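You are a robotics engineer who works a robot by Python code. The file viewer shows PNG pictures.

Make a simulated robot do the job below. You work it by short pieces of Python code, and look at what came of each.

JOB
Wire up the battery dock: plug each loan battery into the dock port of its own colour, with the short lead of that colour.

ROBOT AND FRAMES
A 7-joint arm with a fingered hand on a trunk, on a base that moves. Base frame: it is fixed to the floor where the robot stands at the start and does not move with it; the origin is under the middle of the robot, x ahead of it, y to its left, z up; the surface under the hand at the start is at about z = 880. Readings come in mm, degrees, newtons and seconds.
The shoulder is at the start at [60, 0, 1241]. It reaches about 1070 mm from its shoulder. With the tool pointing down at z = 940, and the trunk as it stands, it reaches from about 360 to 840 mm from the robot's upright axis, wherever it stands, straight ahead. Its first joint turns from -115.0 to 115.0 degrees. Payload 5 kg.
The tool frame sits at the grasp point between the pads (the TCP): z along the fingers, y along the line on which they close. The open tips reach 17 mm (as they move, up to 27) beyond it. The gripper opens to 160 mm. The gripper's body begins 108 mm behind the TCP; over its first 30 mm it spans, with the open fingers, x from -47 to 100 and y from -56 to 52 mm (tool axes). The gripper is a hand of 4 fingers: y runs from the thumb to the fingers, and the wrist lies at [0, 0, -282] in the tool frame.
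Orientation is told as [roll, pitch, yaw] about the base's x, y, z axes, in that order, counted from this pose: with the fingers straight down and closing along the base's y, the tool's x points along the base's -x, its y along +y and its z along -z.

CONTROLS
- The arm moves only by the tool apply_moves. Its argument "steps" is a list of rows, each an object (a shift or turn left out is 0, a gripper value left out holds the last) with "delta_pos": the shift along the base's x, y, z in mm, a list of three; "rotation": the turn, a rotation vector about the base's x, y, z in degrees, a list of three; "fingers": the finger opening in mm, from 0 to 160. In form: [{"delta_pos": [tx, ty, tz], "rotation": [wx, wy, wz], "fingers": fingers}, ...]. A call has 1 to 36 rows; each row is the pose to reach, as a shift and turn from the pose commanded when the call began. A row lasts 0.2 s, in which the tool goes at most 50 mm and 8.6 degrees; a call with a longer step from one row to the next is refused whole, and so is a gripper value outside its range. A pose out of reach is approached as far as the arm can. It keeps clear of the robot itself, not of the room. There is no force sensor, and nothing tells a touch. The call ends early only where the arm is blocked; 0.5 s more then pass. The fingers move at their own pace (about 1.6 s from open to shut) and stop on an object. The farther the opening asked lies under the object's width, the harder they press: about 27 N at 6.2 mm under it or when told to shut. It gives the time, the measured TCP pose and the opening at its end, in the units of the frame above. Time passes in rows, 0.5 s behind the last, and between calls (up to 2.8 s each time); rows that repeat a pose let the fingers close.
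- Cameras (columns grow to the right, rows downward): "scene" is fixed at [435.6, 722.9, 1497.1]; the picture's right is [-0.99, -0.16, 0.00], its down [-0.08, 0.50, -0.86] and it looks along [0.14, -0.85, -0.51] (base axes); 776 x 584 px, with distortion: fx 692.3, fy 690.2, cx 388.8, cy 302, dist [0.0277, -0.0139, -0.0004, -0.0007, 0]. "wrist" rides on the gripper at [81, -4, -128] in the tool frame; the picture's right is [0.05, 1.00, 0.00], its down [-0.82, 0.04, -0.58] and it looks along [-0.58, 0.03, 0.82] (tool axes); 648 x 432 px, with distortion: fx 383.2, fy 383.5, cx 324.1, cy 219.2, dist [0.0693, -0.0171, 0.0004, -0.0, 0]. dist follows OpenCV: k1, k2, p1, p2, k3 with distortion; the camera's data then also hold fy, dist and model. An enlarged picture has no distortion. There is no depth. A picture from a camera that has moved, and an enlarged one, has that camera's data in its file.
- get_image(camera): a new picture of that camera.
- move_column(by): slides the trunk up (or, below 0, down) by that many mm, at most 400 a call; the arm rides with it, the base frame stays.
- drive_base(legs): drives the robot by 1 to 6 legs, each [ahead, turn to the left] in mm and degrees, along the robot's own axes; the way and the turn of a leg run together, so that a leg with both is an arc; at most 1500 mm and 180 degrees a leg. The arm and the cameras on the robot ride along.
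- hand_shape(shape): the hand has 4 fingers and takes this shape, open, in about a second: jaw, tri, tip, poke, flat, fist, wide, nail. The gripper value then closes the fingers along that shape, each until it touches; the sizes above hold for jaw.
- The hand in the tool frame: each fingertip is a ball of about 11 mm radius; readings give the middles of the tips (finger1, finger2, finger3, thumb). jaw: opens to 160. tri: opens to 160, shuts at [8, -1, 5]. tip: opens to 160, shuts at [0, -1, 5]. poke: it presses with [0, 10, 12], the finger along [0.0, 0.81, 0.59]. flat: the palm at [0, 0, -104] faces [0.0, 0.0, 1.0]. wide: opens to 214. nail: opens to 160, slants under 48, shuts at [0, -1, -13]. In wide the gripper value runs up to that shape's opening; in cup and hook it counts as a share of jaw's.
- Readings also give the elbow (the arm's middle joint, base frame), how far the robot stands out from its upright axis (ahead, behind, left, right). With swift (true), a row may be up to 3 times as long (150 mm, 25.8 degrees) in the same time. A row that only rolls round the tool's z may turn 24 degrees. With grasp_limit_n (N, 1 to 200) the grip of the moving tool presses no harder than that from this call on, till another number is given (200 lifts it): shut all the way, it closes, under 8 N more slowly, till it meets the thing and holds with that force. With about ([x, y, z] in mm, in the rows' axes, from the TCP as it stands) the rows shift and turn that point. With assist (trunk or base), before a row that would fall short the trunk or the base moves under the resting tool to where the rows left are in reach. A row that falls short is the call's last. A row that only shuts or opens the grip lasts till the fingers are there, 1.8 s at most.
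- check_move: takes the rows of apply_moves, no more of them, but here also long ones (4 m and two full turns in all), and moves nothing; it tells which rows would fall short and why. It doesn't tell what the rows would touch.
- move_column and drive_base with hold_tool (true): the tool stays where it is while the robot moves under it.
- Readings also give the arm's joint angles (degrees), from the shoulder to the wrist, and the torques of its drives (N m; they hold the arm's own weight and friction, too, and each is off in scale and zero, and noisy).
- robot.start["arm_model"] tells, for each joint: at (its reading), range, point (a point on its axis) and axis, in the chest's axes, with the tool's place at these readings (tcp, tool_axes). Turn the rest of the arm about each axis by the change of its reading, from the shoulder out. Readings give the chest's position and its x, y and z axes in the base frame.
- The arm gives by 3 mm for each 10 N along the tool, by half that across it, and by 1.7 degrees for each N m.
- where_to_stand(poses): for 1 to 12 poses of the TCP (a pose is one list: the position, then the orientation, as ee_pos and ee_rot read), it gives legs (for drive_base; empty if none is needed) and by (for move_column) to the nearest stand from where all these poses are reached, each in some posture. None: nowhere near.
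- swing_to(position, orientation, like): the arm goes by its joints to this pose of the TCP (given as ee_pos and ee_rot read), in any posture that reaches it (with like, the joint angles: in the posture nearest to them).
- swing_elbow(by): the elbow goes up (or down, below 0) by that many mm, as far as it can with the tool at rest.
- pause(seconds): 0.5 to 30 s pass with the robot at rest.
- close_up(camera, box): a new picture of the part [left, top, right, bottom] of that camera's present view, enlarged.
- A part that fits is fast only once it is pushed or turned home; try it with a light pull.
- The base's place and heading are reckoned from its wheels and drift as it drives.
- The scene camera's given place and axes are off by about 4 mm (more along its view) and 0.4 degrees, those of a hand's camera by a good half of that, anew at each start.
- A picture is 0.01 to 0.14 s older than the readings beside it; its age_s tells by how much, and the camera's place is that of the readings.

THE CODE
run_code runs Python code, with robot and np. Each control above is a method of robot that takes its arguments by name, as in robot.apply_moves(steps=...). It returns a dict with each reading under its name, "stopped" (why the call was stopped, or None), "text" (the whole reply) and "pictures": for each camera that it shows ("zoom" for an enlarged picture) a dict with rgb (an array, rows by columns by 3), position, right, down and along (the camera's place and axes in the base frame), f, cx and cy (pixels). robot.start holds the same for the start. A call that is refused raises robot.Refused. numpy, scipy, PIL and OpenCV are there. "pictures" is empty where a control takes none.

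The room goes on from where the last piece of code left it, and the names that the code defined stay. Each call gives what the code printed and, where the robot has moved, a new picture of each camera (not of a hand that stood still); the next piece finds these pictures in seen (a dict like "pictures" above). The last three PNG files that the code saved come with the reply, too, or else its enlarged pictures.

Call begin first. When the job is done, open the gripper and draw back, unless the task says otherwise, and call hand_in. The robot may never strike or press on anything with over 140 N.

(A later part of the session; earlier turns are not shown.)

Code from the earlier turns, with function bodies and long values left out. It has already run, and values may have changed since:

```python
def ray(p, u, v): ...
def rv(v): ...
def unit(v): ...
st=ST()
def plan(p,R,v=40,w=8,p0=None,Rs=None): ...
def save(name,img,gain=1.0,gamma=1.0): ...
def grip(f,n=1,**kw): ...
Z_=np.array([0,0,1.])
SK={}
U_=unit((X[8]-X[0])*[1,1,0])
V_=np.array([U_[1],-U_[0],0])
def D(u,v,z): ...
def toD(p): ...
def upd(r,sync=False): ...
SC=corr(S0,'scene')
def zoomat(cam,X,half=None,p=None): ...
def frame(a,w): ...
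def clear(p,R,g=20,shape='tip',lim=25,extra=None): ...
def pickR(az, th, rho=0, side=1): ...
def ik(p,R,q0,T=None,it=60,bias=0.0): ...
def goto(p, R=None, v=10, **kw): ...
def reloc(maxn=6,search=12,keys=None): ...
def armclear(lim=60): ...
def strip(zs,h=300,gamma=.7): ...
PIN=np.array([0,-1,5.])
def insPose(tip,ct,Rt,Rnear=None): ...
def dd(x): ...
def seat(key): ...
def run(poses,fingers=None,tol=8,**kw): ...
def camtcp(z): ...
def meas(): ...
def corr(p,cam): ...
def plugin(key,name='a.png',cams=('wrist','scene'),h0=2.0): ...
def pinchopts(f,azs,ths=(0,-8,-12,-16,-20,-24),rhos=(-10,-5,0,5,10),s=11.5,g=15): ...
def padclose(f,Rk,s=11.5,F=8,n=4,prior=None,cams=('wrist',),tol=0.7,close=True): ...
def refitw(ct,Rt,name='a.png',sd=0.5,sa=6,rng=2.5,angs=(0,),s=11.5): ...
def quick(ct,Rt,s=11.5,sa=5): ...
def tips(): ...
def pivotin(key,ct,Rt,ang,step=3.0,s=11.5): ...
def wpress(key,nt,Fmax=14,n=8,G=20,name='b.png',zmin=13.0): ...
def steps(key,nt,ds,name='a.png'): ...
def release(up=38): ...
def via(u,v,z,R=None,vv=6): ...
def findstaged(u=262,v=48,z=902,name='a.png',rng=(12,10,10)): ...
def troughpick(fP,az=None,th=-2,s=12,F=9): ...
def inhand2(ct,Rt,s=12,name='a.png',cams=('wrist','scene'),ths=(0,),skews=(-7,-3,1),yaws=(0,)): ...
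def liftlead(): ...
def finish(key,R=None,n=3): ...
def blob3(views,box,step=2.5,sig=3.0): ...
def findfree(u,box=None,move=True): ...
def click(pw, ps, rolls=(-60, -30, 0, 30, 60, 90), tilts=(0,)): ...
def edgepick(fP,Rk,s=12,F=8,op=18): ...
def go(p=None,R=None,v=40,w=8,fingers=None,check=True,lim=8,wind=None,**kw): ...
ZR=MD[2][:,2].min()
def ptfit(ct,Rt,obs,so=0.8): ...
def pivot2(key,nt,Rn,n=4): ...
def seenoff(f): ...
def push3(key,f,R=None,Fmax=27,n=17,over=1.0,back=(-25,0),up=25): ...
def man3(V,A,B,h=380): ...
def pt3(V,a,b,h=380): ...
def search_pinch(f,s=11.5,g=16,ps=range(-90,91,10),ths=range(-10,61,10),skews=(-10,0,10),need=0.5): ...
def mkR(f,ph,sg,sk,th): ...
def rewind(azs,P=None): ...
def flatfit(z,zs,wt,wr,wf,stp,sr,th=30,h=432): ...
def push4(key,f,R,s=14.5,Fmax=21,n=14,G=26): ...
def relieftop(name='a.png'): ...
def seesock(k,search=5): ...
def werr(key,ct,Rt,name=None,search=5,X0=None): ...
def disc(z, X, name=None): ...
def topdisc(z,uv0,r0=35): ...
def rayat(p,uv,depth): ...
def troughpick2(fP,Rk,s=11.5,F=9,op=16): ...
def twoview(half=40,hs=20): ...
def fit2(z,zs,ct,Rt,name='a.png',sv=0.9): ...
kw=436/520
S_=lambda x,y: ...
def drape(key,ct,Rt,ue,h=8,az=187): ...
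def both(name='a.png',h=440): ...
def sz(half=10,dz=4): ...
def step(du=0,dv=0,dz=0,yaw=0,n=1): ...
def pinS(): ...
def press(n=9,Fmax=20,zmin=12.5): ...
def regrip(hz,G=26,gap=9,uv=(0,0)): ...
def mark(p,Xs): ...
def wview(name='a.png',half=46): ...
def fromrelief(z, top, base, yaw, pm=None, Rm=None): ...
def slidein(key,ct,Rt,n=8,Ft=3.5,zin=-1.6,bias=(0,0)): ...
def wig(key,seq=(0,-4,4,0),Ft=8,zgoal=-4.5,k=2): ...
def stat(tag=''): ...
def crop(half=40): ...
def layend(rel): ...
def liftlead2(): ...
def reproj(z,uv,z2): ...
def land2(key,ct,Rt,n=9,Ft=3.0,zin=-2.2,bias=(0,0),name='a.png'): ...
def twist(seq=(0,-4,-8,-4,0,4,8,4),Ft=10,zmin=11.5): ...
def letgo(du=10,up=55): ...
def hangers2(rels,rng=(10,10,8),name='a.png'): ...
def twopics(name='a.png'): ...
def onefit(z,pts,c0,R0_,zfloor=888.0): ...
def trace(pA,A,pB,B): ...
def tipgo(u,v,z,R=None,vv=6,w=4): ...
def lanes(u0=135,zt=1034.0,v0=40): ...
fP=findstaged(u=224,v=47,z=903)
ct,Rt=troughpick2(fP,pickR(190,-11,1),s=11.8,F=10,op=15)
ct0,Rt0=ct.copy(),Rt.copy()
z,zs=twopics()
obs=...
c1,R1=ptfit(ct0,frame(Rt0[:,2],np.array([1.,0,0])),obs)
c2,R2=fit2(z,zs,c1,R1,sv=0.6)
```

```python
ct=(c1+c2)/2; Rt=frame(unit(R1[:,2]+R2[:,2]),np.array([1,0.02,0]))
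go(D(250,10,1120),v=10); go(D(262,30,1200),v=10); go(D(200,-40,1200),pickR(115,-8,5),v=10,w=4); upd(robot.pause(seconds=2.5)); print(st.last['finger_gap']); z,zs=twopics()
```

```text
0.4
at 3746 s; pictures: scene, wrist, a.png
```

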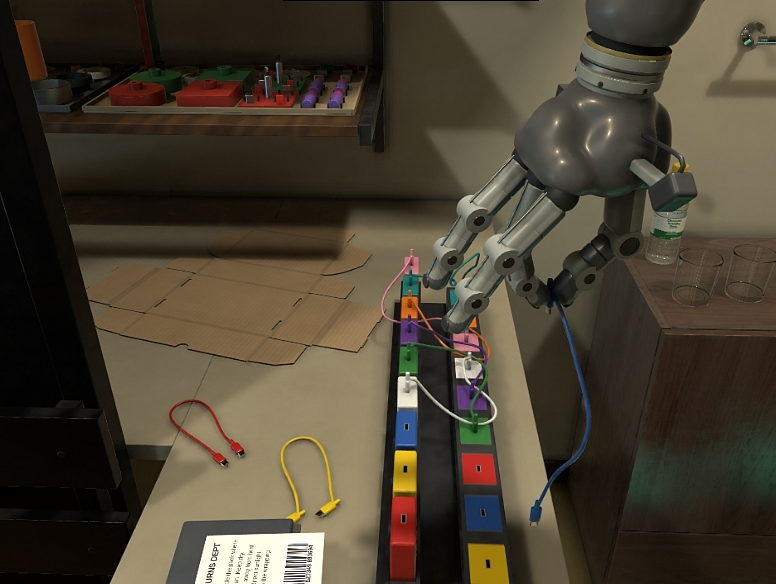

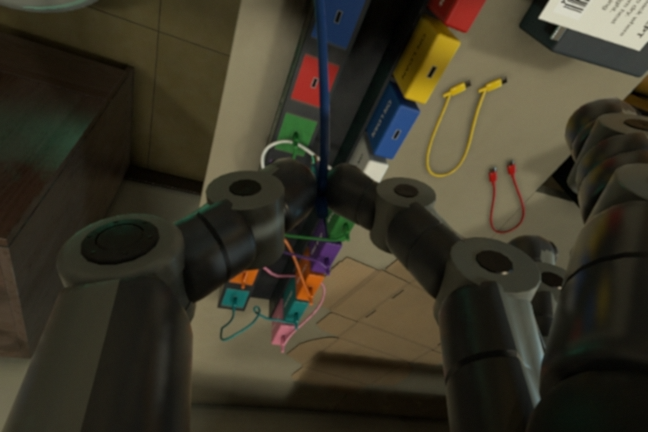

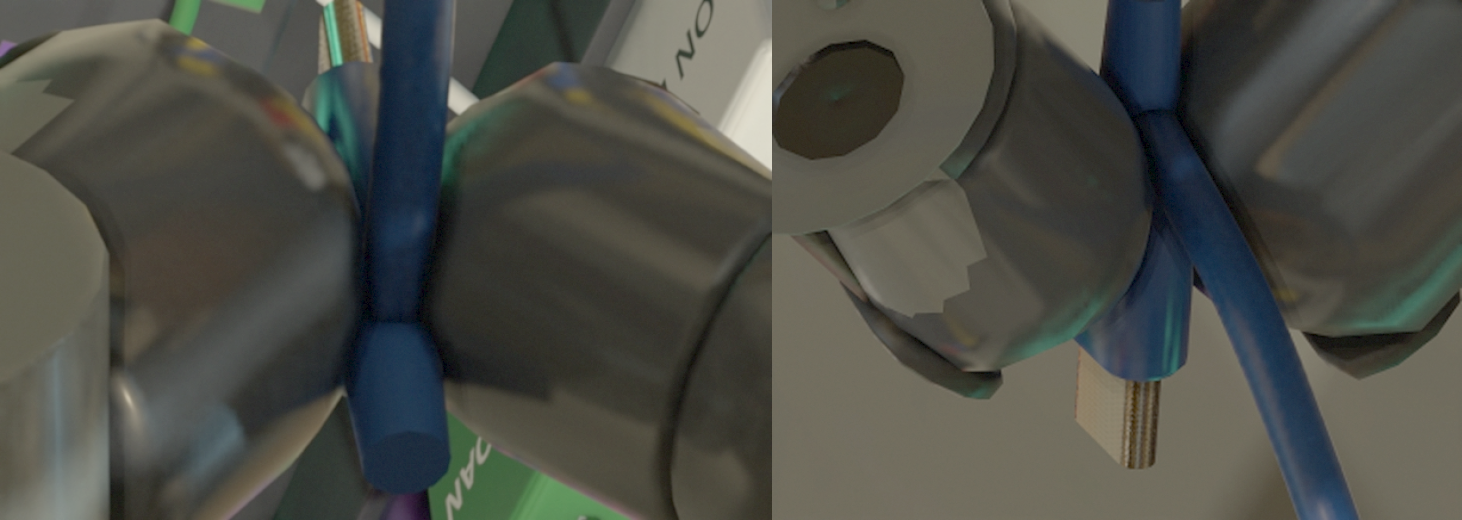

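```python
c3,R3=fit2(z,zs,ct,Rt,sv=0.6,name='b.png')
o,r=ray(SC,536,514); pm,Rm=meas()
for u in (205,220,235,250): t=((D(u,0,0)-o)@U_)/(r@U_); print(toD(o+t*r).round(1),np.linalg.norm(o+t*r-pm).round())
zf=corr(robot.close_up(camera='scene',box=[512,494,560,534])['pictures']['zoom'],'scene'); save('a.png',zf['rgb'],gamma=.6)
```

```text
in hand [ 2.45 -2.59 16.08] theta 11.5 skew -6.2 w [ 0.98  0.01 -0.2 ] score 0.61 [ 0.15 -0.   -0.08] pads [ -0.19  -0.13 -11.4 ]
[205.  -54.8 929. ] 271.0
[220.  -51.  945.2] 255.0
[235.  -47.3 961.4] 241.0
[250.  -43.5 977.6] 227.0
at 3746 s; pictures: b.png, a.png
```

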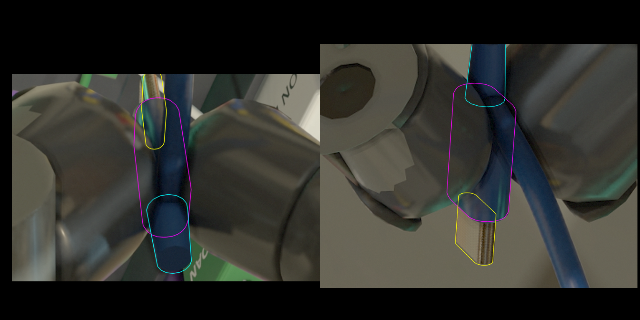

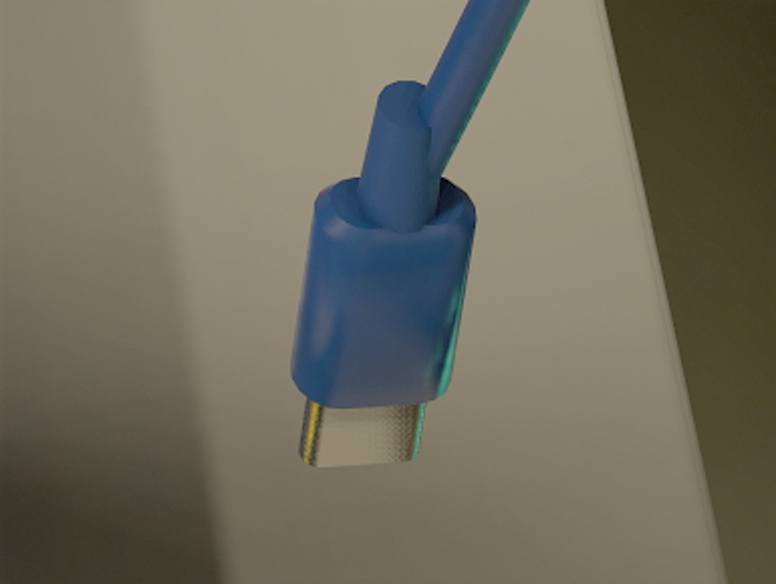

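```python
ct=(c1+c2+c3)/3; Rt=frame(unit(R1[:,2]+R2[:,2]+R3[:,2]),np.array([1,0.02,0])); key='Bblue'; st.nb=None
def drape2(key,ue,h=8,az=97):
    pI,RI=insPose(SK[key]+Z_*h,ct,Rt,pickR(az,0,0)); ub=toD(SK[key])[0]; zI=pI[2]; print(dd(RI[:,1]),dd(RI[:,2]),clear(pI-Z_*(h+5),RI,7,'tip',12))
    go(D(toD(st.p)[0],-170,st.p[2]),RI,v=14,w=5); go(D(ue,-175,1190),v=14); upd(robot.pause(seconds=1))
    go(D(ue,-170,zI+20),v=12); upd(robot.pause(seconds=1)); go(D(ue,-90,zI+12),v=8); go(D((ue+ub)/2,10,zI+6),v=8); goto(pI-V_*20+Z_*3,RI,v=7); goto(pI,RI,v=5,check=False)
drape2(key,125); st.ref=st.last; e,s,X=werr(key,ct,Rt); print(dd(e),s,dd(X-SK[key])); both()
```

```text
[0.04 0.99 0.12] [-0.18  0.13 -0.98] [(2.3, 'thumb', 'bats'), (5.6, 'finger', 'bats')]
[0.99 1.09 9.17] 1.5468589067459106 [0.5 0.2 0. ]
at 3770 s; pictures: scene, wrist, a.png
```

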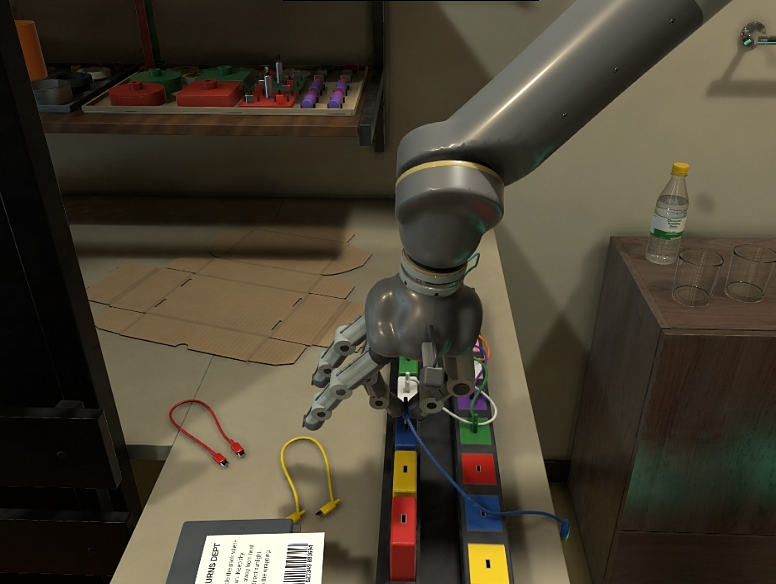

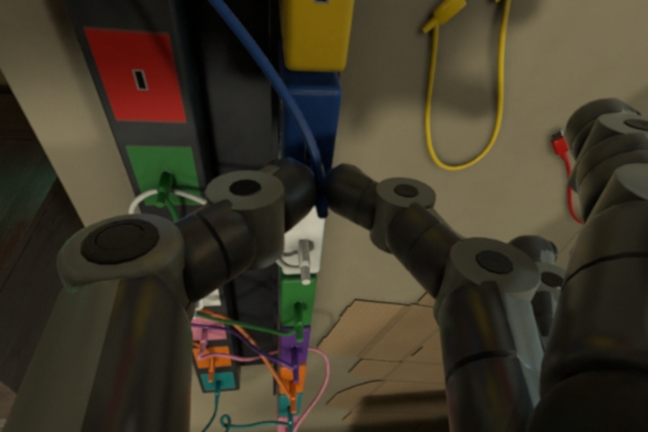

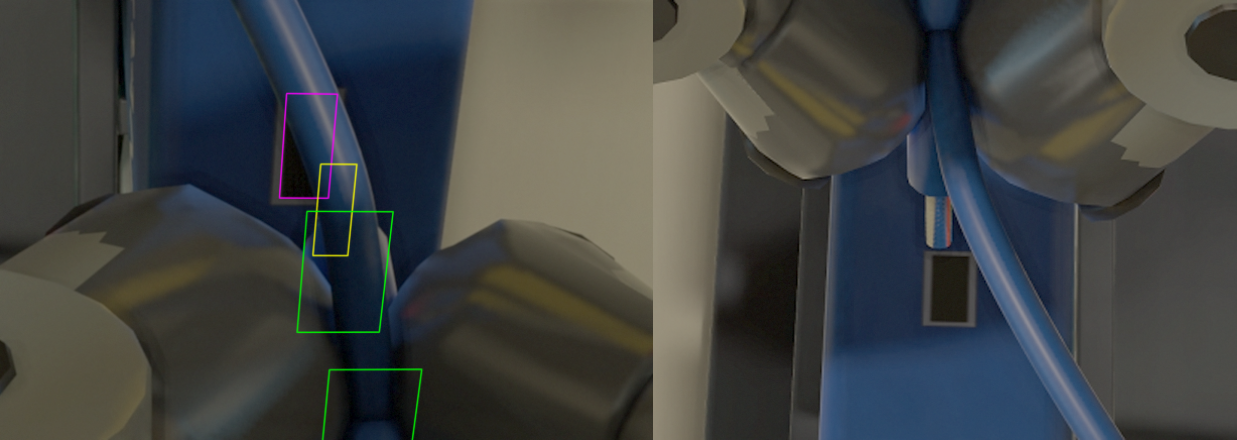

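```python
ims=[]
step(-0.7,-0.8,-3.5,n=2); ims.append(sz()); step(0,0,-2.5,n=2); ims.append(sz())
e,s,X=werr(key,ct,Rt); print(dd(e),s,dd(X-SK[key])); save('a.png',strip([dict(rgb=st.ov)]+[dict(rgb=i) for i in ims],520))
```

```text
tip-S [0.5 1.4 4.8] F [ 0.1  0.4 -1. ] 0.4
  tip-S [0.4 0.7 2.4] F [ 0.1 -0.9  1. ] 0.4
[1.18 0.1  2.43] 0.9638428688049316 [-0.8  0.6  0. ]
at 3772 s; pictures: scene, wrist, a.png
```

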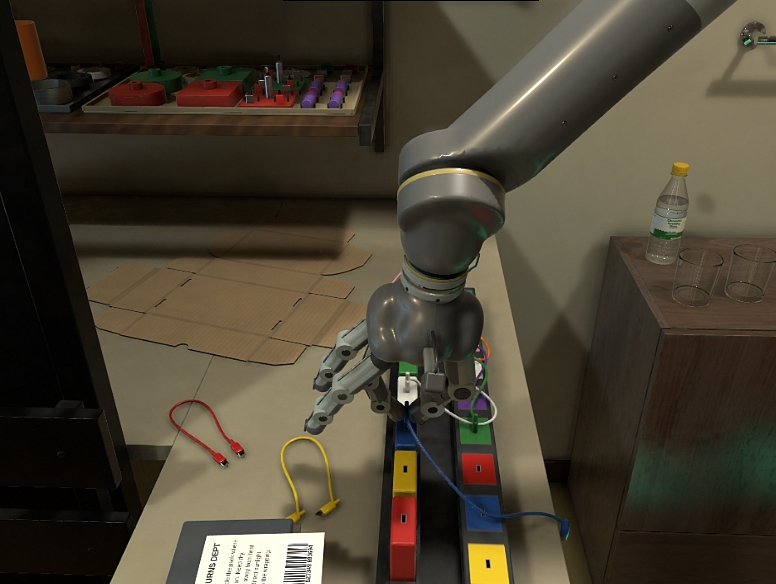

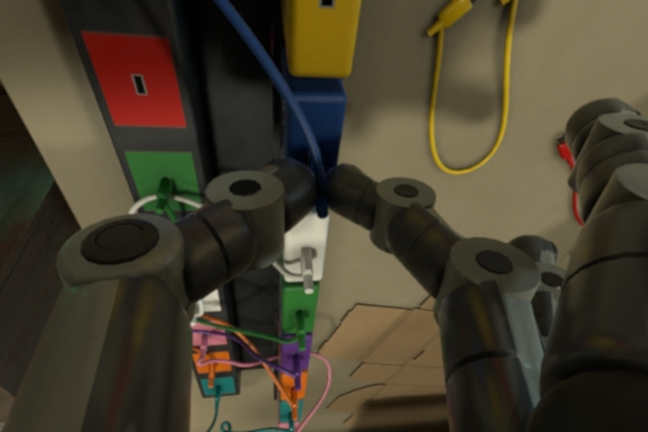

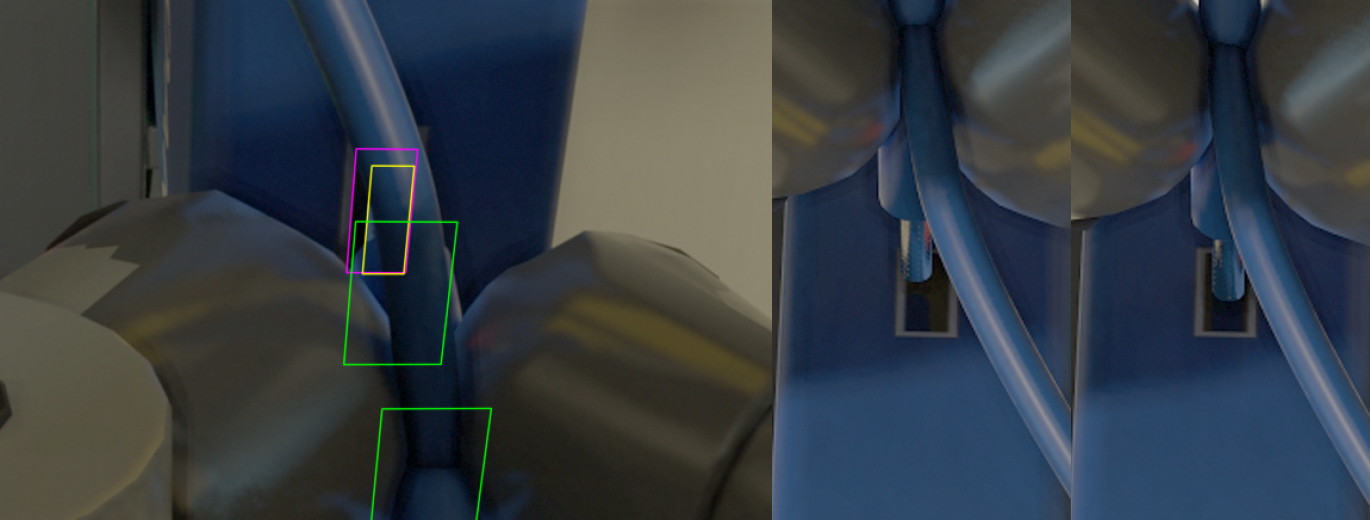

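```python
ims=[]
step(0.3,0,-1.2,n=2); ims.append(sz()); step(0,0,-1.0,n=2); ims.append(sz())
save('a.png',strip([dict(rgb=i) for i in ims],584))
```

```text
tip-S [ 0.4 -0.4  0. ] F [ 0.1  0.4 -0.4] 0.4
  tip-S [ 0.4 -0.3  0.8] F [-0.1 -0.2  0.1] 0.4
at 3773 s; pictures: scene, wrist, a.png
```

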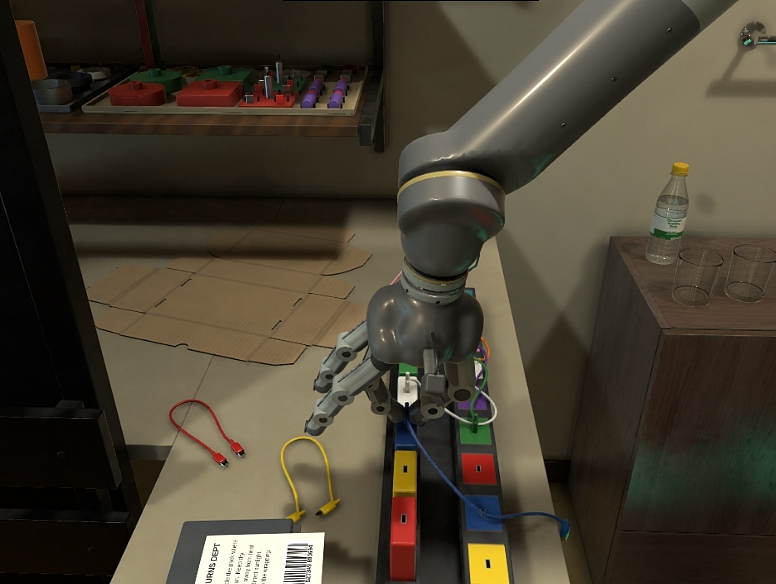

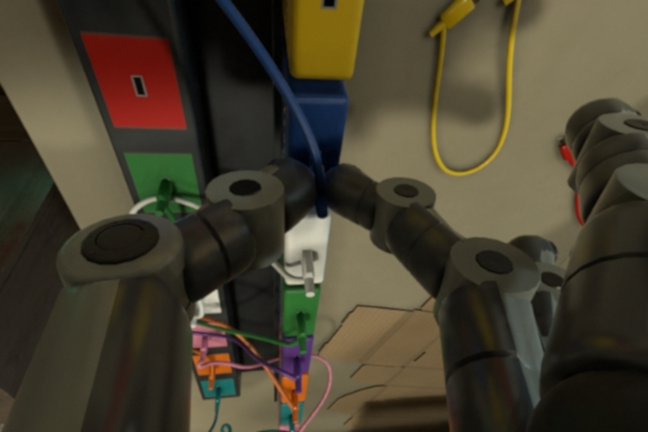

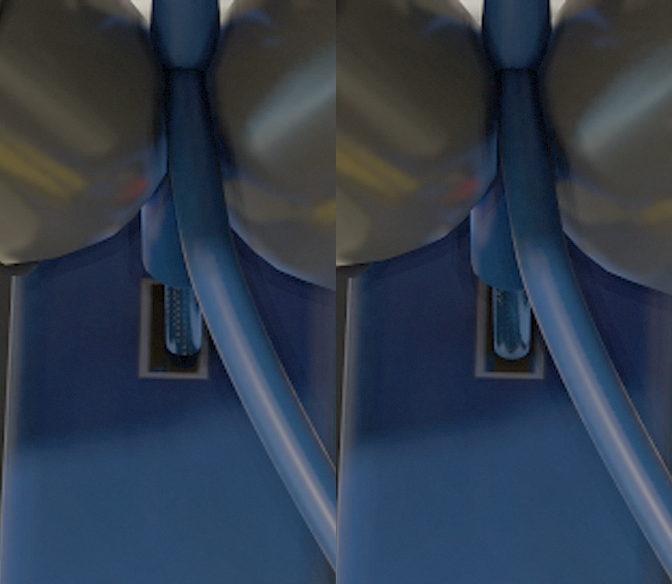

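```python
step(0.2,0.15,-0.7); grip(0,1,grasp_limit_n=20); st.ref=st.last; ims=press(Fmax=14,zmin=13.8); save('a.png',np.hstack(ims),gamma=.8)
```

```text
tip-S [ 0.5 -0.2  0.7] F [ 0.  -0.8  1.4] 0.4
  pinch-S [ 1.1  0.2 18.9] F [-0.1  0.3  1.5] 0.4
  pinch-S [ 0.9  0.5 17.9] F [0.3 0.4 2.7] 0.5
  pinch-S [ 1.   0.6 17.7] F [-0.2 -0.3  4.6] 0.6
  pinch-S [ 1.9 -0.6 17.1] F [1.1 0.  6.1] 1.1
  pinch-S [ 2.5  0.4 16.3] F [0.1 0.1 6.3] 1.2
  pinch-S [ 2.   0.6 15.4] F [0.5 0.3 6. ] 1.0
  pinch-S [ 1.3 -0.1 15.7] F [ 0.7 -0.5  7.9] 0.8
  pinch-S [ 1.2  0.1 15.2] F [ 0.9 -0.9 10.1] 1.5
  pinch-S [ 0.8  1.2 14. ] F [1.1 1.4 9.4] 1.4
at 3778 s; pictures: scene, wrist, a.png
```

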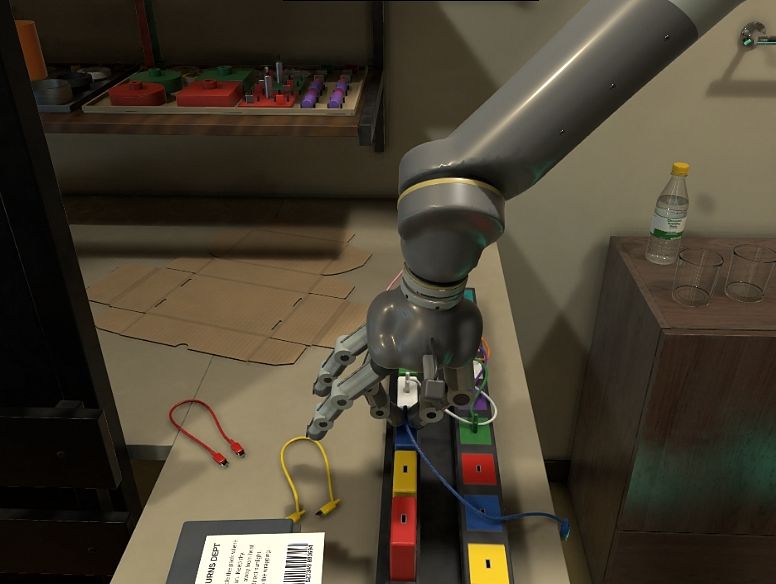

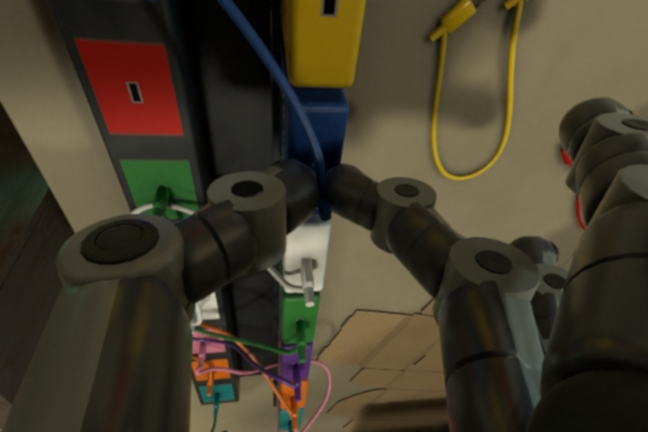

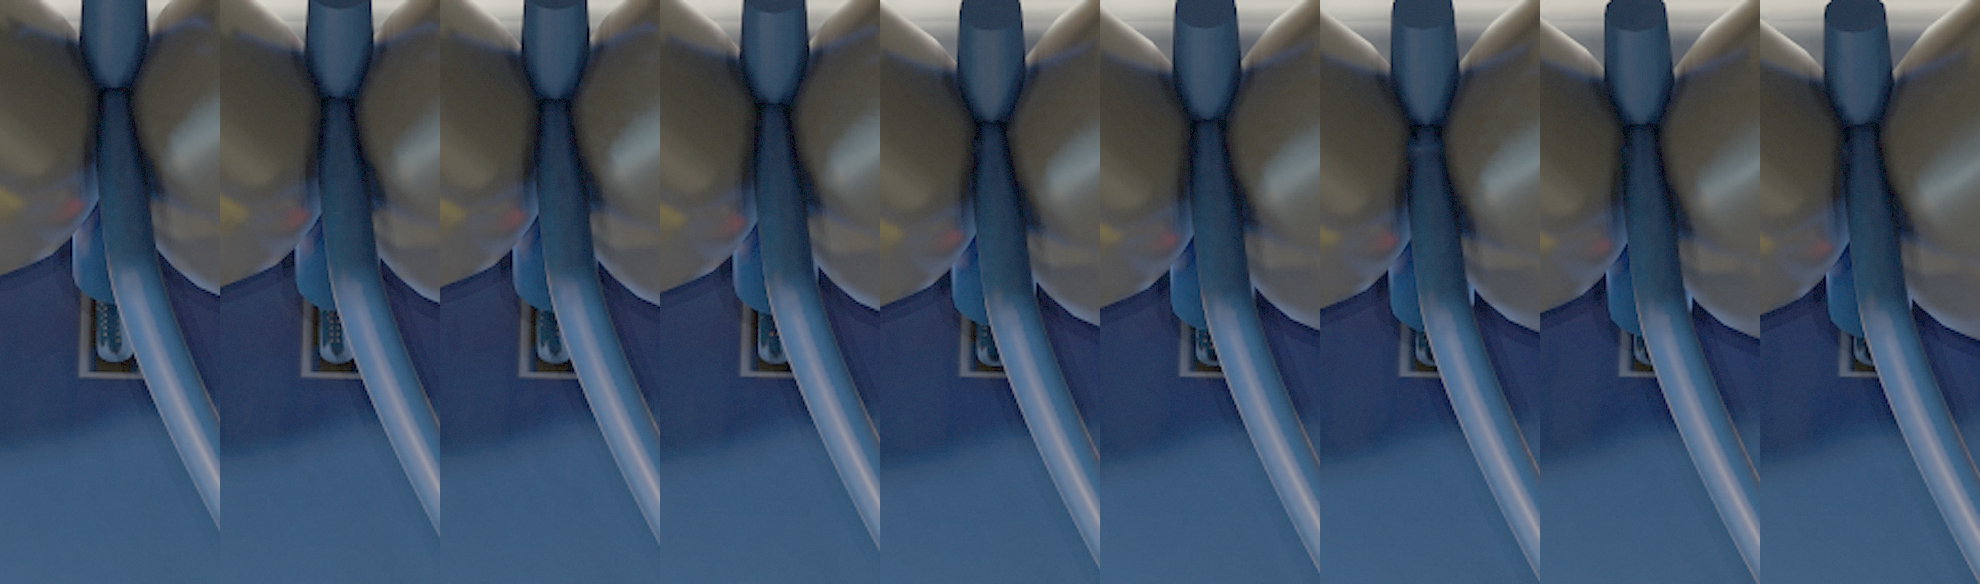

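```python
im0=regrip(21.5,uv=(0.5,0.3),G=27,gap=7); ims=press(n=16,Fmax=24,zmin=14); save('a.png',np.hstack([im0]+ims[::2]+[ims[-1]]),gamma=.8)
```

```text
regrip at [ 0.2 -0.3 21.8]
  pinch-S [ 0.9  0.8 21.4] F [-0.1  0.7  2.1] 0.0
  pinch-S [ 1.   0.9 21.1] F [-0.2 -0.8  6.2] 0.0
  pinch-S [ 1.1  0.9 20.9] F [-0.3 -0.7  7.9] 0.0
  pinch-S [ 1.6  0.4 20.3] F [-0.1 -0.9 11.2] 0.0
  pinch-S [ 2.   0.5 19.9] F [-0.1 -0.5 11.2] 0.0
  pinch-S [ 2.7  1.1 18.5] F [ 0.2 -0.4 11.2] 0.0
  pinch-S [ 2.3 -0.  16.5] F [-0.2 -0.4  9.6] 0.0
  pinch-S [ 1.1  1.1 16.3] F [ 0.  -0.2 10.9] 0.0
  pinch-S [ 1.2  1.1 16.2] F [-0.7 -1.5 12.9] 0.0
  pinch-S [ 0.7  0.6 15.1] F [-0.8 -2.1 16.3] 0.0
  pinch-S [ 0.3  0.8 15. ] F [ 0.2 -2.6 18.5] 0.0
  pinch-S [ 0.4  0.8 14.9] F [-1.  -2.9 20.7] 0.0
  pinch-S [ 0.3  0.7 14.7] F [ 0.3 -3.8 24.1] 0.0
at 3790 s; pictures: scene, wrist, a.png
```

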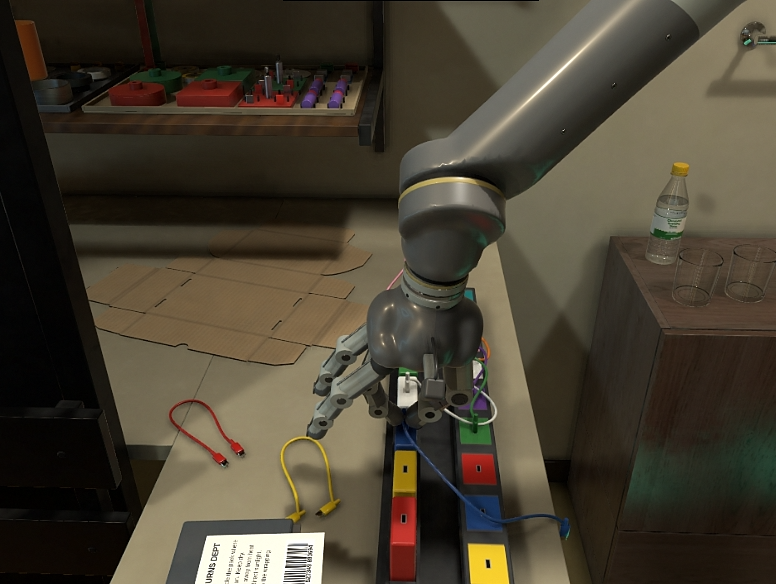

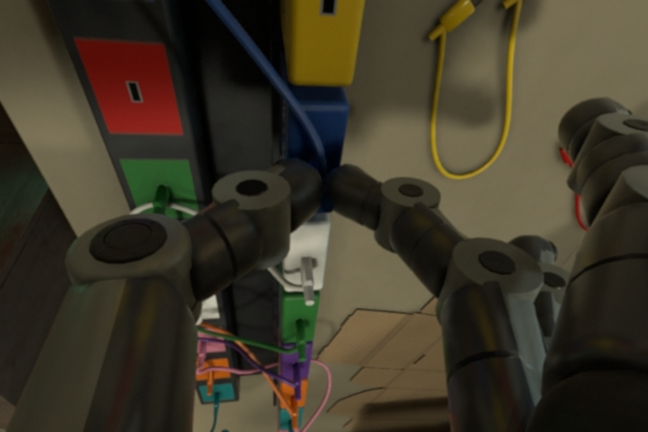

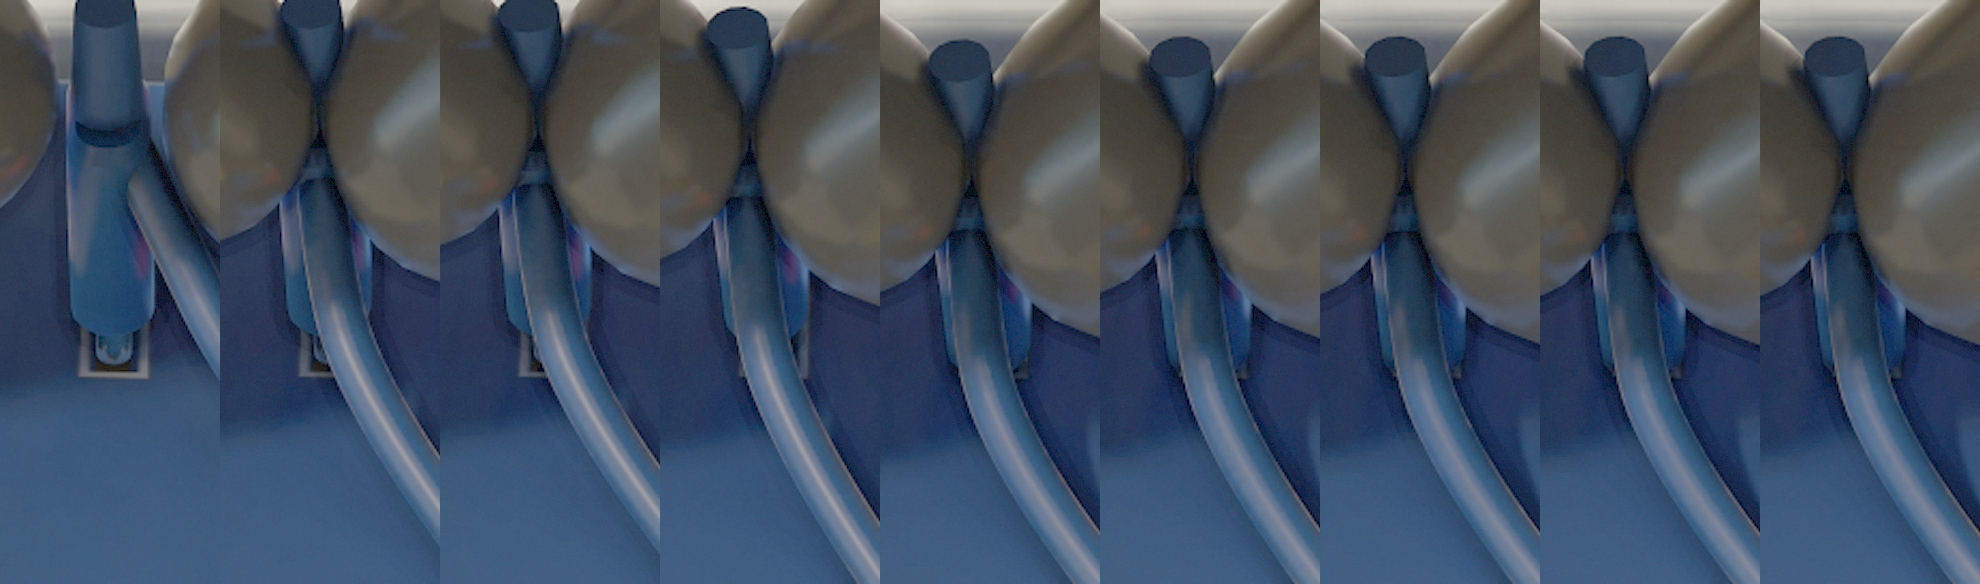

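```python
letgo(du=0,up=55); f=plugin(key,name='b.png'); seat(key)
go(D(140,40,1110),v=15); go(D(150,20,1100),pickR(187,-12,0),v=15,w=6); upd(robot.pause(seconds=0.5)); reloc(); z1=zoomat('wrist',SK[key]+Z_*10,36)
go(D(170,-140,1090),v=20); go(D(170,-140,1000),v=15); upd(robot.pause(seconds=0.5)); print(st.last['joint angles']); z2=zoomat('wrist',D(185,-100,865),70); z3=zoomat('scene',D(185,-100,865),30); save('a.png',strip([z1,z2,z3],380),gamma=.55)
```

```text
Bblue showing -0.4 lean u,v [-1.1  1.6] rear [-0.42  0.57 16.11] score 0.62
reloc ['Byellow', 'Bred'] [-1.27 -0.15  0.33  0.   -0.   -0.02] res 0.1 ok True
[-12.7, 24.4, 5.9, 135.6, -33.6, 11.3, -50.3]
at 3804 s; pictures: scene, wrist, b.png, a.png
```

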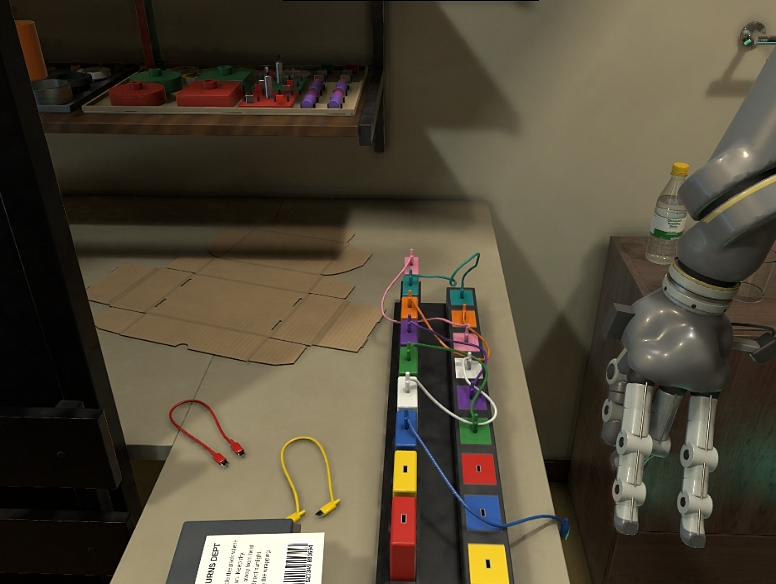

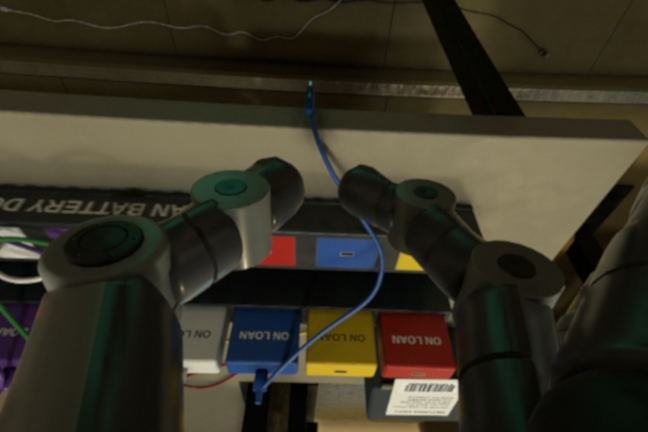

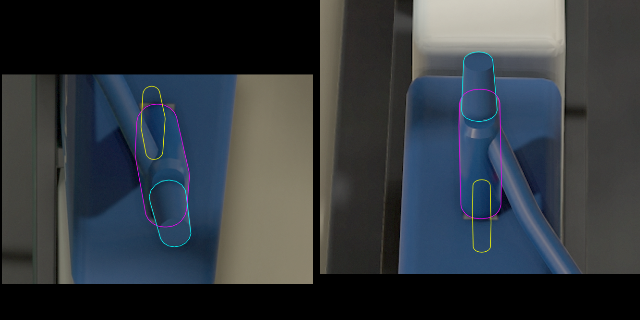

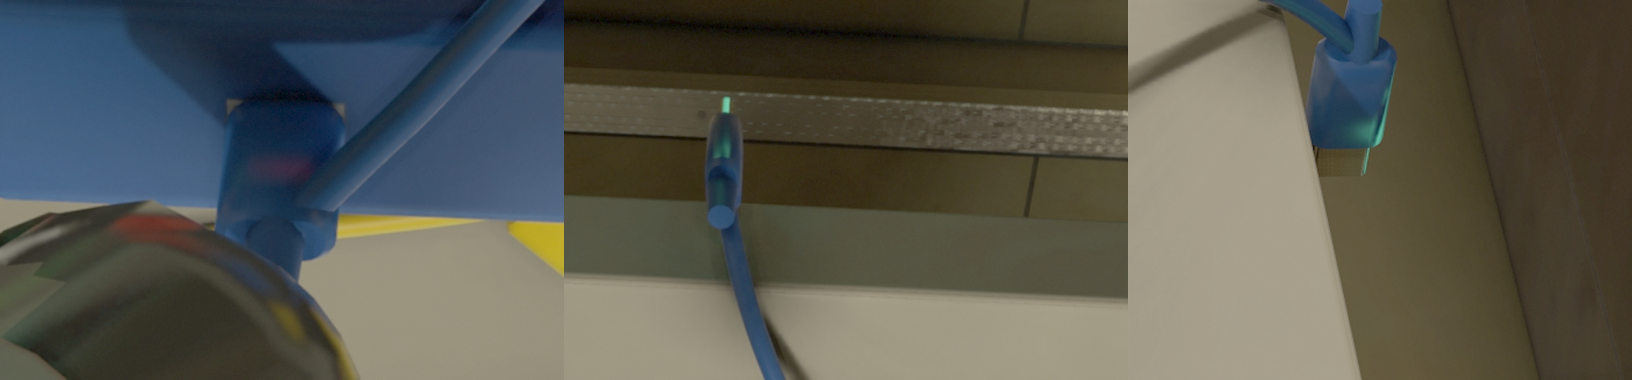

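```python
fP=click((310,98),(565,529),rolls=(60,90,120)); pinchopts(fP,(4,7,10,14),ths=(4,8,12),rhos=(4,8,12),s=11.3)
```

```text
[ 163.77 -101.07  861.06] [0.41, 0.41]
plug c [ 164.2  -100.27  852.51] a [ 0.01 -0.01 -1.  ] w [ 0.1   0.99 -0.01] score 0.61 offs [-0.13 -0.01  0.04]
[(-0.2, 10, 4, 12, 87, ['finger']), (-0.3, 7, 4, 4, 84, ['thumb']), (-0.3, 7, 4, 8, 84, ['thumb']), (-0.3, 7, 4, 12, 84, ['thumb'])]
[(0.5, 10, 8, 12, 87, ['finger']), (0.4, 10, 8, 8, 87, ['finger']), (0.3, 10, 8, 4, 87, ['finger']), (-0.3, 7, 8, 4, 84, ['thumb'])]
[(0.4, 10, 12, 4, 87, ['finger']), (0.4, 10, 12, 8, 87, ['finger']), (0.4, 10, 12, 12, 87, ['finger']), (-0.2, 7, 12, 4, 84, ['thumb'])]
at 3804 s; pictures: a.png
```

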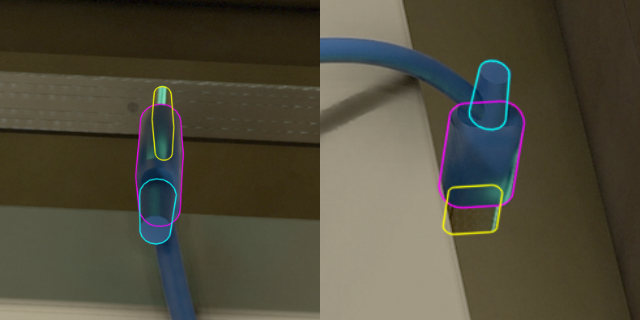

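```python
go(D(160,-110,1120),pickR(187,0,0),v=20); go(D(160,-100,1130),pickR(97,0,0),v=20); go(D(160,-110,1120),pickR(9,6,6),v=20); print(st.last['joint angles'])
PIN0=PIN.copy()
try:
    PIN=PIN0+np.array([1.3,0,0]); ct,Rt=edgepick(fP,pickR(9,8,6),s=11.0,F=10,op=15)
finally: PIN=PIN0
ct0,Rt0=ct.copy(),Rt.copy(); print(ct,Rt,st.last['joint angles'])
```

```text
[-25.7, 13.9, -7.5, 123.5, -20.0, 44.4, 95.9]
[(1.7, 'thumb', 'table'), (2.1, 'finger', 'table'), (7.2, 'outer', 'table')]
refit c [ 164.23 -100.2   852.54] as seen now [165.1  -99.76 852.48] a [-0.   -0.01 -1.  ] w [ 0.08  1.   -0.01] score 0.62
refit c [ 164.31 -100.29  852.71] as seen now [ 164.71 -100.22  852.74] a [ 0.   -0.01 -1.  ] w [ 0.09  1.   -0.01] score 0.66
  pinch error (tool) [13.5   0.67 -0.  ]
refit c [ 164.36 -100.41  852.84] as seen now [ 165.29 -101.73  853.26] a [ 0.   -0.01 -1.  ] w [ 0.09  1.   -0.01] score 0.59
  pinch error (tool) [-2.89  0.77  0.54]
refit c [ 164.33 -100.27  852.62] as seen now [ 165.55 -100.01  852.35] a [ 0.   -0.01 -1.  ] w [ 0.09  1.   -0.01] score 0.64
  pinch error (tool) [1.11 0.34 0.76]
refit c [ 164.24 -100.28  852.6 ] as seen now [ 164.16 -100.19  852.55] a [ 0.   -0.01 -1.  ] w [ 0.09  1.   -0.01] score 0.63
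  pinch error (tool) [-0.08  0.47  0.33]
gap 3.4 [[30.6, 110.2, -2.7], [-0.3, 11.0, 7.0], [-30.2, 106.2, -0.6], [0.2, -12.6, 3.3]]
[-0.44 -1.79 16.14] [[ 0.99  0.05 -0.15]
 [-0.06  0.99 -0.11]
 [ 0.15  0.12  0.98]] [-28.9, 46.7, -10.1, 123.3, -10.4, 4.9, 112.8]
at 3821 s; pictures: scene, wrist, b.png
```

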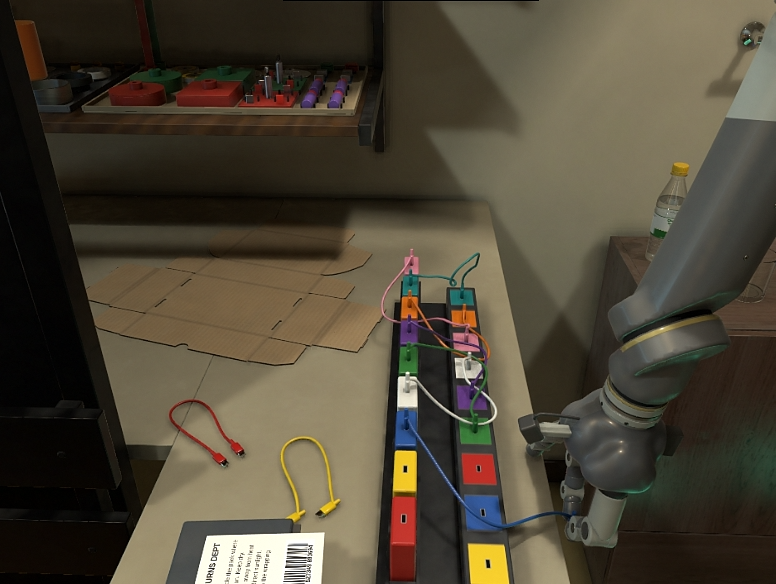

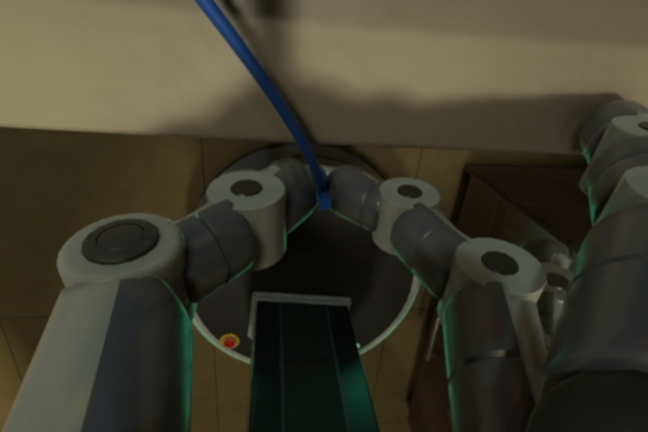

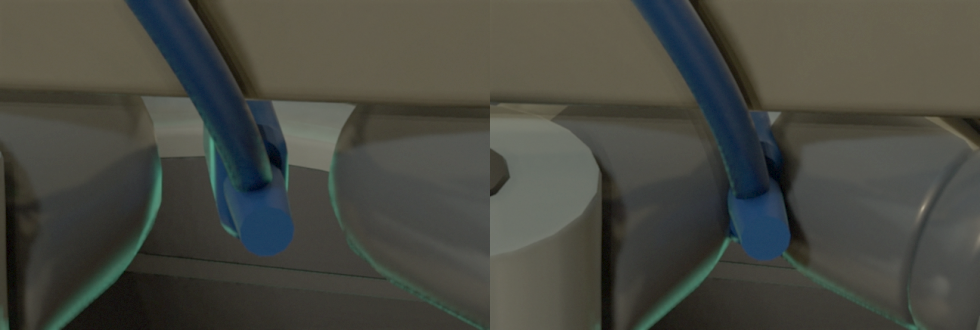

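```python
off=st.p-meas()[0]
via(166,-108,915,vv=8); via(180,-100,970,vv=10); via(205,-80,1040,pickR(345,4,4),vv=10); via(200,-70,1060,pickR(305,0,0),vv=10); upd(robot.pause(seconds=1)); print(st.last['finger_gap'],st.last['joint angles'],st.last["joints allow a turn about the tool's z of"]); armclear(); z,zs=twopics()
```

```text
Traceback (most recent call last):
  File "code595", line 2, in <module>
    via(166,-108,915,vv=8); via(180,-100,970,vv=10); via(205,-80,1040,pickR(345,4,4),vv=10); via(200,-70,1060,pickR(305,0,0),vv=10); upd(robot.pause(seconds=1)); print(st.last['finger_gap'],st.last['joint angles'],st.last["joints allow a turn about the tool's z of"]); armclear(); z,zs=twopics()
                                                                                                                                                                                                                      ~~~~~~~^^^^^^^^^^^^^^^^^^^^^^^^^^^^^^^^^^^^^^^^^^^^^
KeyError: "joints allow a turn about the tool's z of"
at 3830 s; pictures: scene, wrist
```

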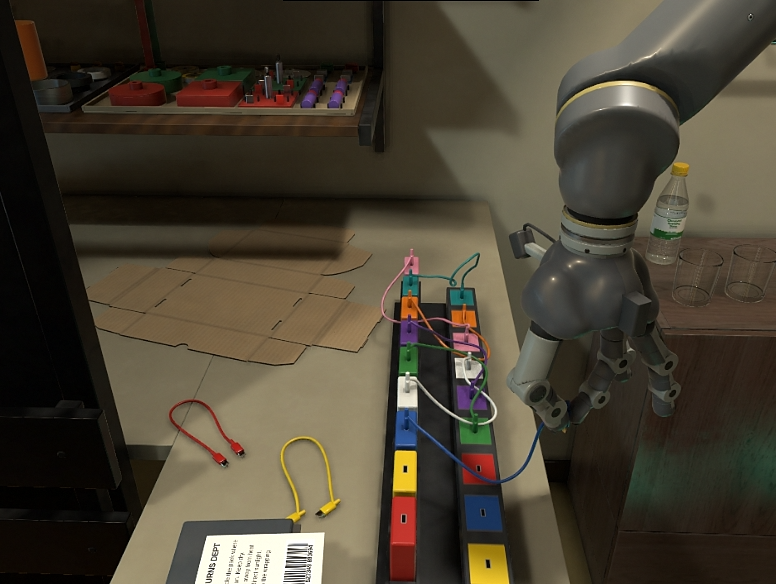

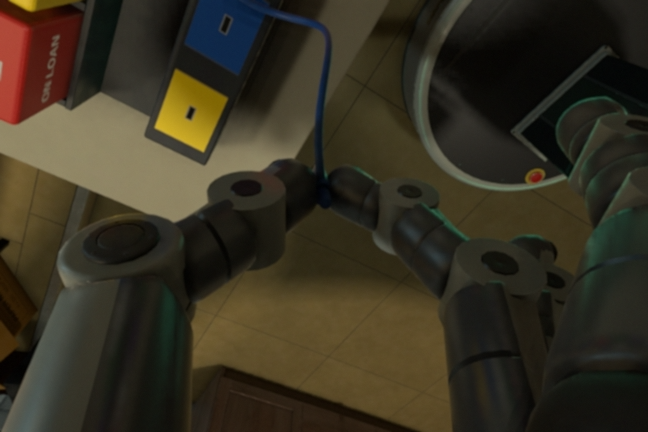

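```python
print(st.last['finger_gap'],st.last['joint angles'],[j['range'] for j in robot.start['arm_model']['joints']] if 'joints' in robot.start['arm_model'] else robot.start['arm_model']); z,zs=twopics()
```

```text
3.4 [-31.4, 28.1, -15.8, 112.7, -1.1, 47.3, 143.2] {'at': [-2.33, -4.17, -20.34, 120.48, -22.56, 74.75, -128.12], 'range': [[-112.0, 112.0], [-18.0, 155.0], [-147.0, 147.0], [2.0, 147.0], [-164.0, 164.0], [-164.0, 164.0], [-172.0, 172.0]], 'point': [[60.0, 0.0, -99.9], [60.0, 0.0, 0.1], [51.5, -0.4, 115.8], [69.3, -13.4, 388.6], [193.4, -53.1, 367.7], [421.7, -123.9, 248.2], [421.7, -124.0, 178.2]], 'axis': [[0.0, 0.0, -1.0], [-0.0406, 0.9992, 0.0], [-0.0727, -0.003, 0.9973], [0.3083, 0.9509, 0.0253], [0.8543, -0.2651, -0.447], [0.5349, 0.6808, -0.5004], [0.0002, -0.0005, -1.0]], 'slides': [False, False, False, False, False, False, False], 'tcp': [421.8, -124.1, -33.5], 'tool_axes': [[-1.0, 0.0004, -0.0002], [0.0004, 1.0, -0.0005], [0.0002, -0.0005, -1.0]]}
at 3830 s; pictures: a.png
```

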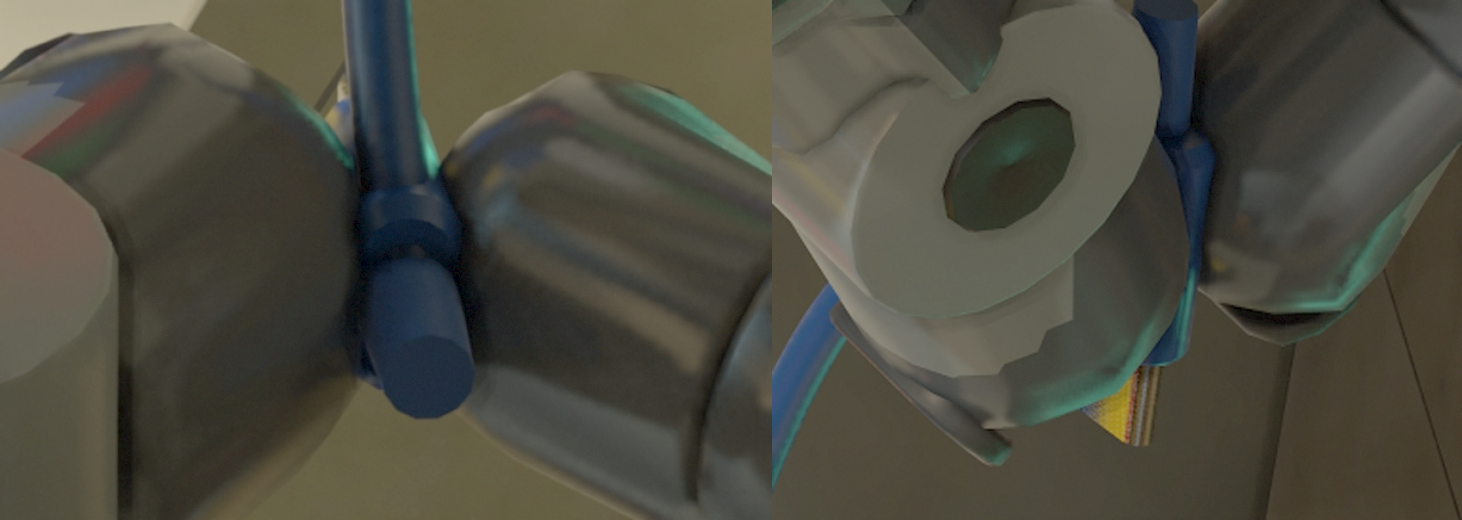

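```python
obs=[(z,np.array([0,0,ZR]),np.array([428,377])*kw),(zs,np.array([0,0,ZR]),S_(1168,8)),(zs,np.array([-3.4,0,7.1]),S_(1138,440))]
c1,R1=ptfit(ct0,frame(Rt0[:,2],np.array([1.,0,0])),obs,so=0.5); c2,R2=fit2(z,zs,c1,R1,sv=0.6)
ct=(2*c1+c2)/3; a=unit(3*R1[:,2]+R2[:,2]); Rt=frame(a,np.array([1,0.02,0])); key='Pblue'
pI,RI=insPose(SK[key],ct,Rt,pickR(277,0,0))
for dl in (0,-2,-3.5):
    R_=rv(U_*dl)@RI; p_=SK[key]-R_@(ct+7.2*Rt[:,2]); print(dl,dd(R_[:,1]).round(2),dd(R_[:,2]).round(2),clear(p_-Z_*5,R_,3,'tip',15),np.round(ik(p_,R_,st.last['joint angles'])[0]))
```

```text
in hand [-0.09 -1.92 15.42] theta -7.8 skew -6.4 w [ 0.99 -0.02  0.13] res [ 0.02  0.02 -0.03  0.01  0.    0.  ] [-0.32 -0.05  0.13]
in hand [-0.21 -1.99 15.95] theta -7.1 skew -5.8 w [0.99 0.03 0.13] score 0.66 [-0.42 -0.41  0.57] pads [ -1.16  -0.58 -10.89]
0 [-0.01 -0.99  0.11] [-0.13 -0.11 -0.99] [(-1.3, 'thumb', 'bats'), (0.4, 'thumb', 'dock'), (2.8, 'finger', 'dock')] [-35.  54. -22.  90.   2.  55. 167.]
-2 [-0.01 -1.    0.07] [-0.13 -0.07 -0.99] [(0.8, 'thumb', 'dock'), (1.6, 'thumb', 'bats'), (2.4, 'finger', 'dock')] [-36.  53. -23.  92.   3.  52. 169.]
-3.5 [-0.01 -1.    0.05] [-0.13 -0.05 -0.99] [(1.1, 'thumb', 'dock'), (2.1, 'finger', 'dock'), (3.8, 'thumb', 'bats')] [-36.  52. -23.  94.   4.  49. 170.]
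at 3830 s; pictures: a.png
```

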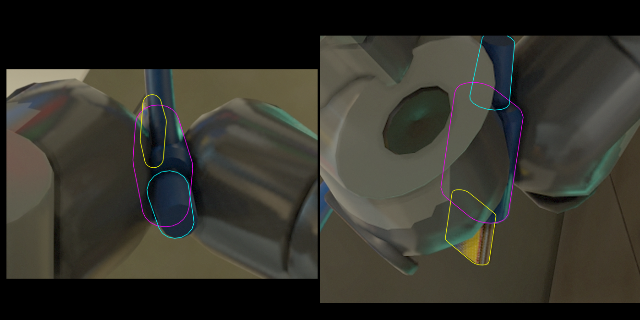

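```python
RI=rv(U_*-3.0)@RI
tipgo(205,-50,1020,RI,vv=8); print(st.last['joint angles']); tipgo(202,-10,985,vv=8); tipgo(199,0,950,vv=7); upd(robot.pause(seconds=.5)); reloc(); tipgo(198,0,929,vv=5); print(st.last['joint angles'])
st.ref=st.last; st.nb=None; e,s,X=werr(key,ct,Rt); print(dd(e),s,dd(X-SK[key])); both()
```

```text
[-46.4, 38.7, -31.8, 104.1, 2.1, 56.2, 166.9]
reloc ['Pblue', 'Pyellow'] [ 0.04 -0.88 -0.27 -0.   -0.    0.06] res 0.0 ok True
[-45.6, 55.8, -36.0, 93.6, 17.3, 54.8, 157.5]
[0.52 0.16 6.87] 1.541438102722168 [-0.2 -0.8  0. ]
at 3838 s; pictures: scene, wrist, a.png
```

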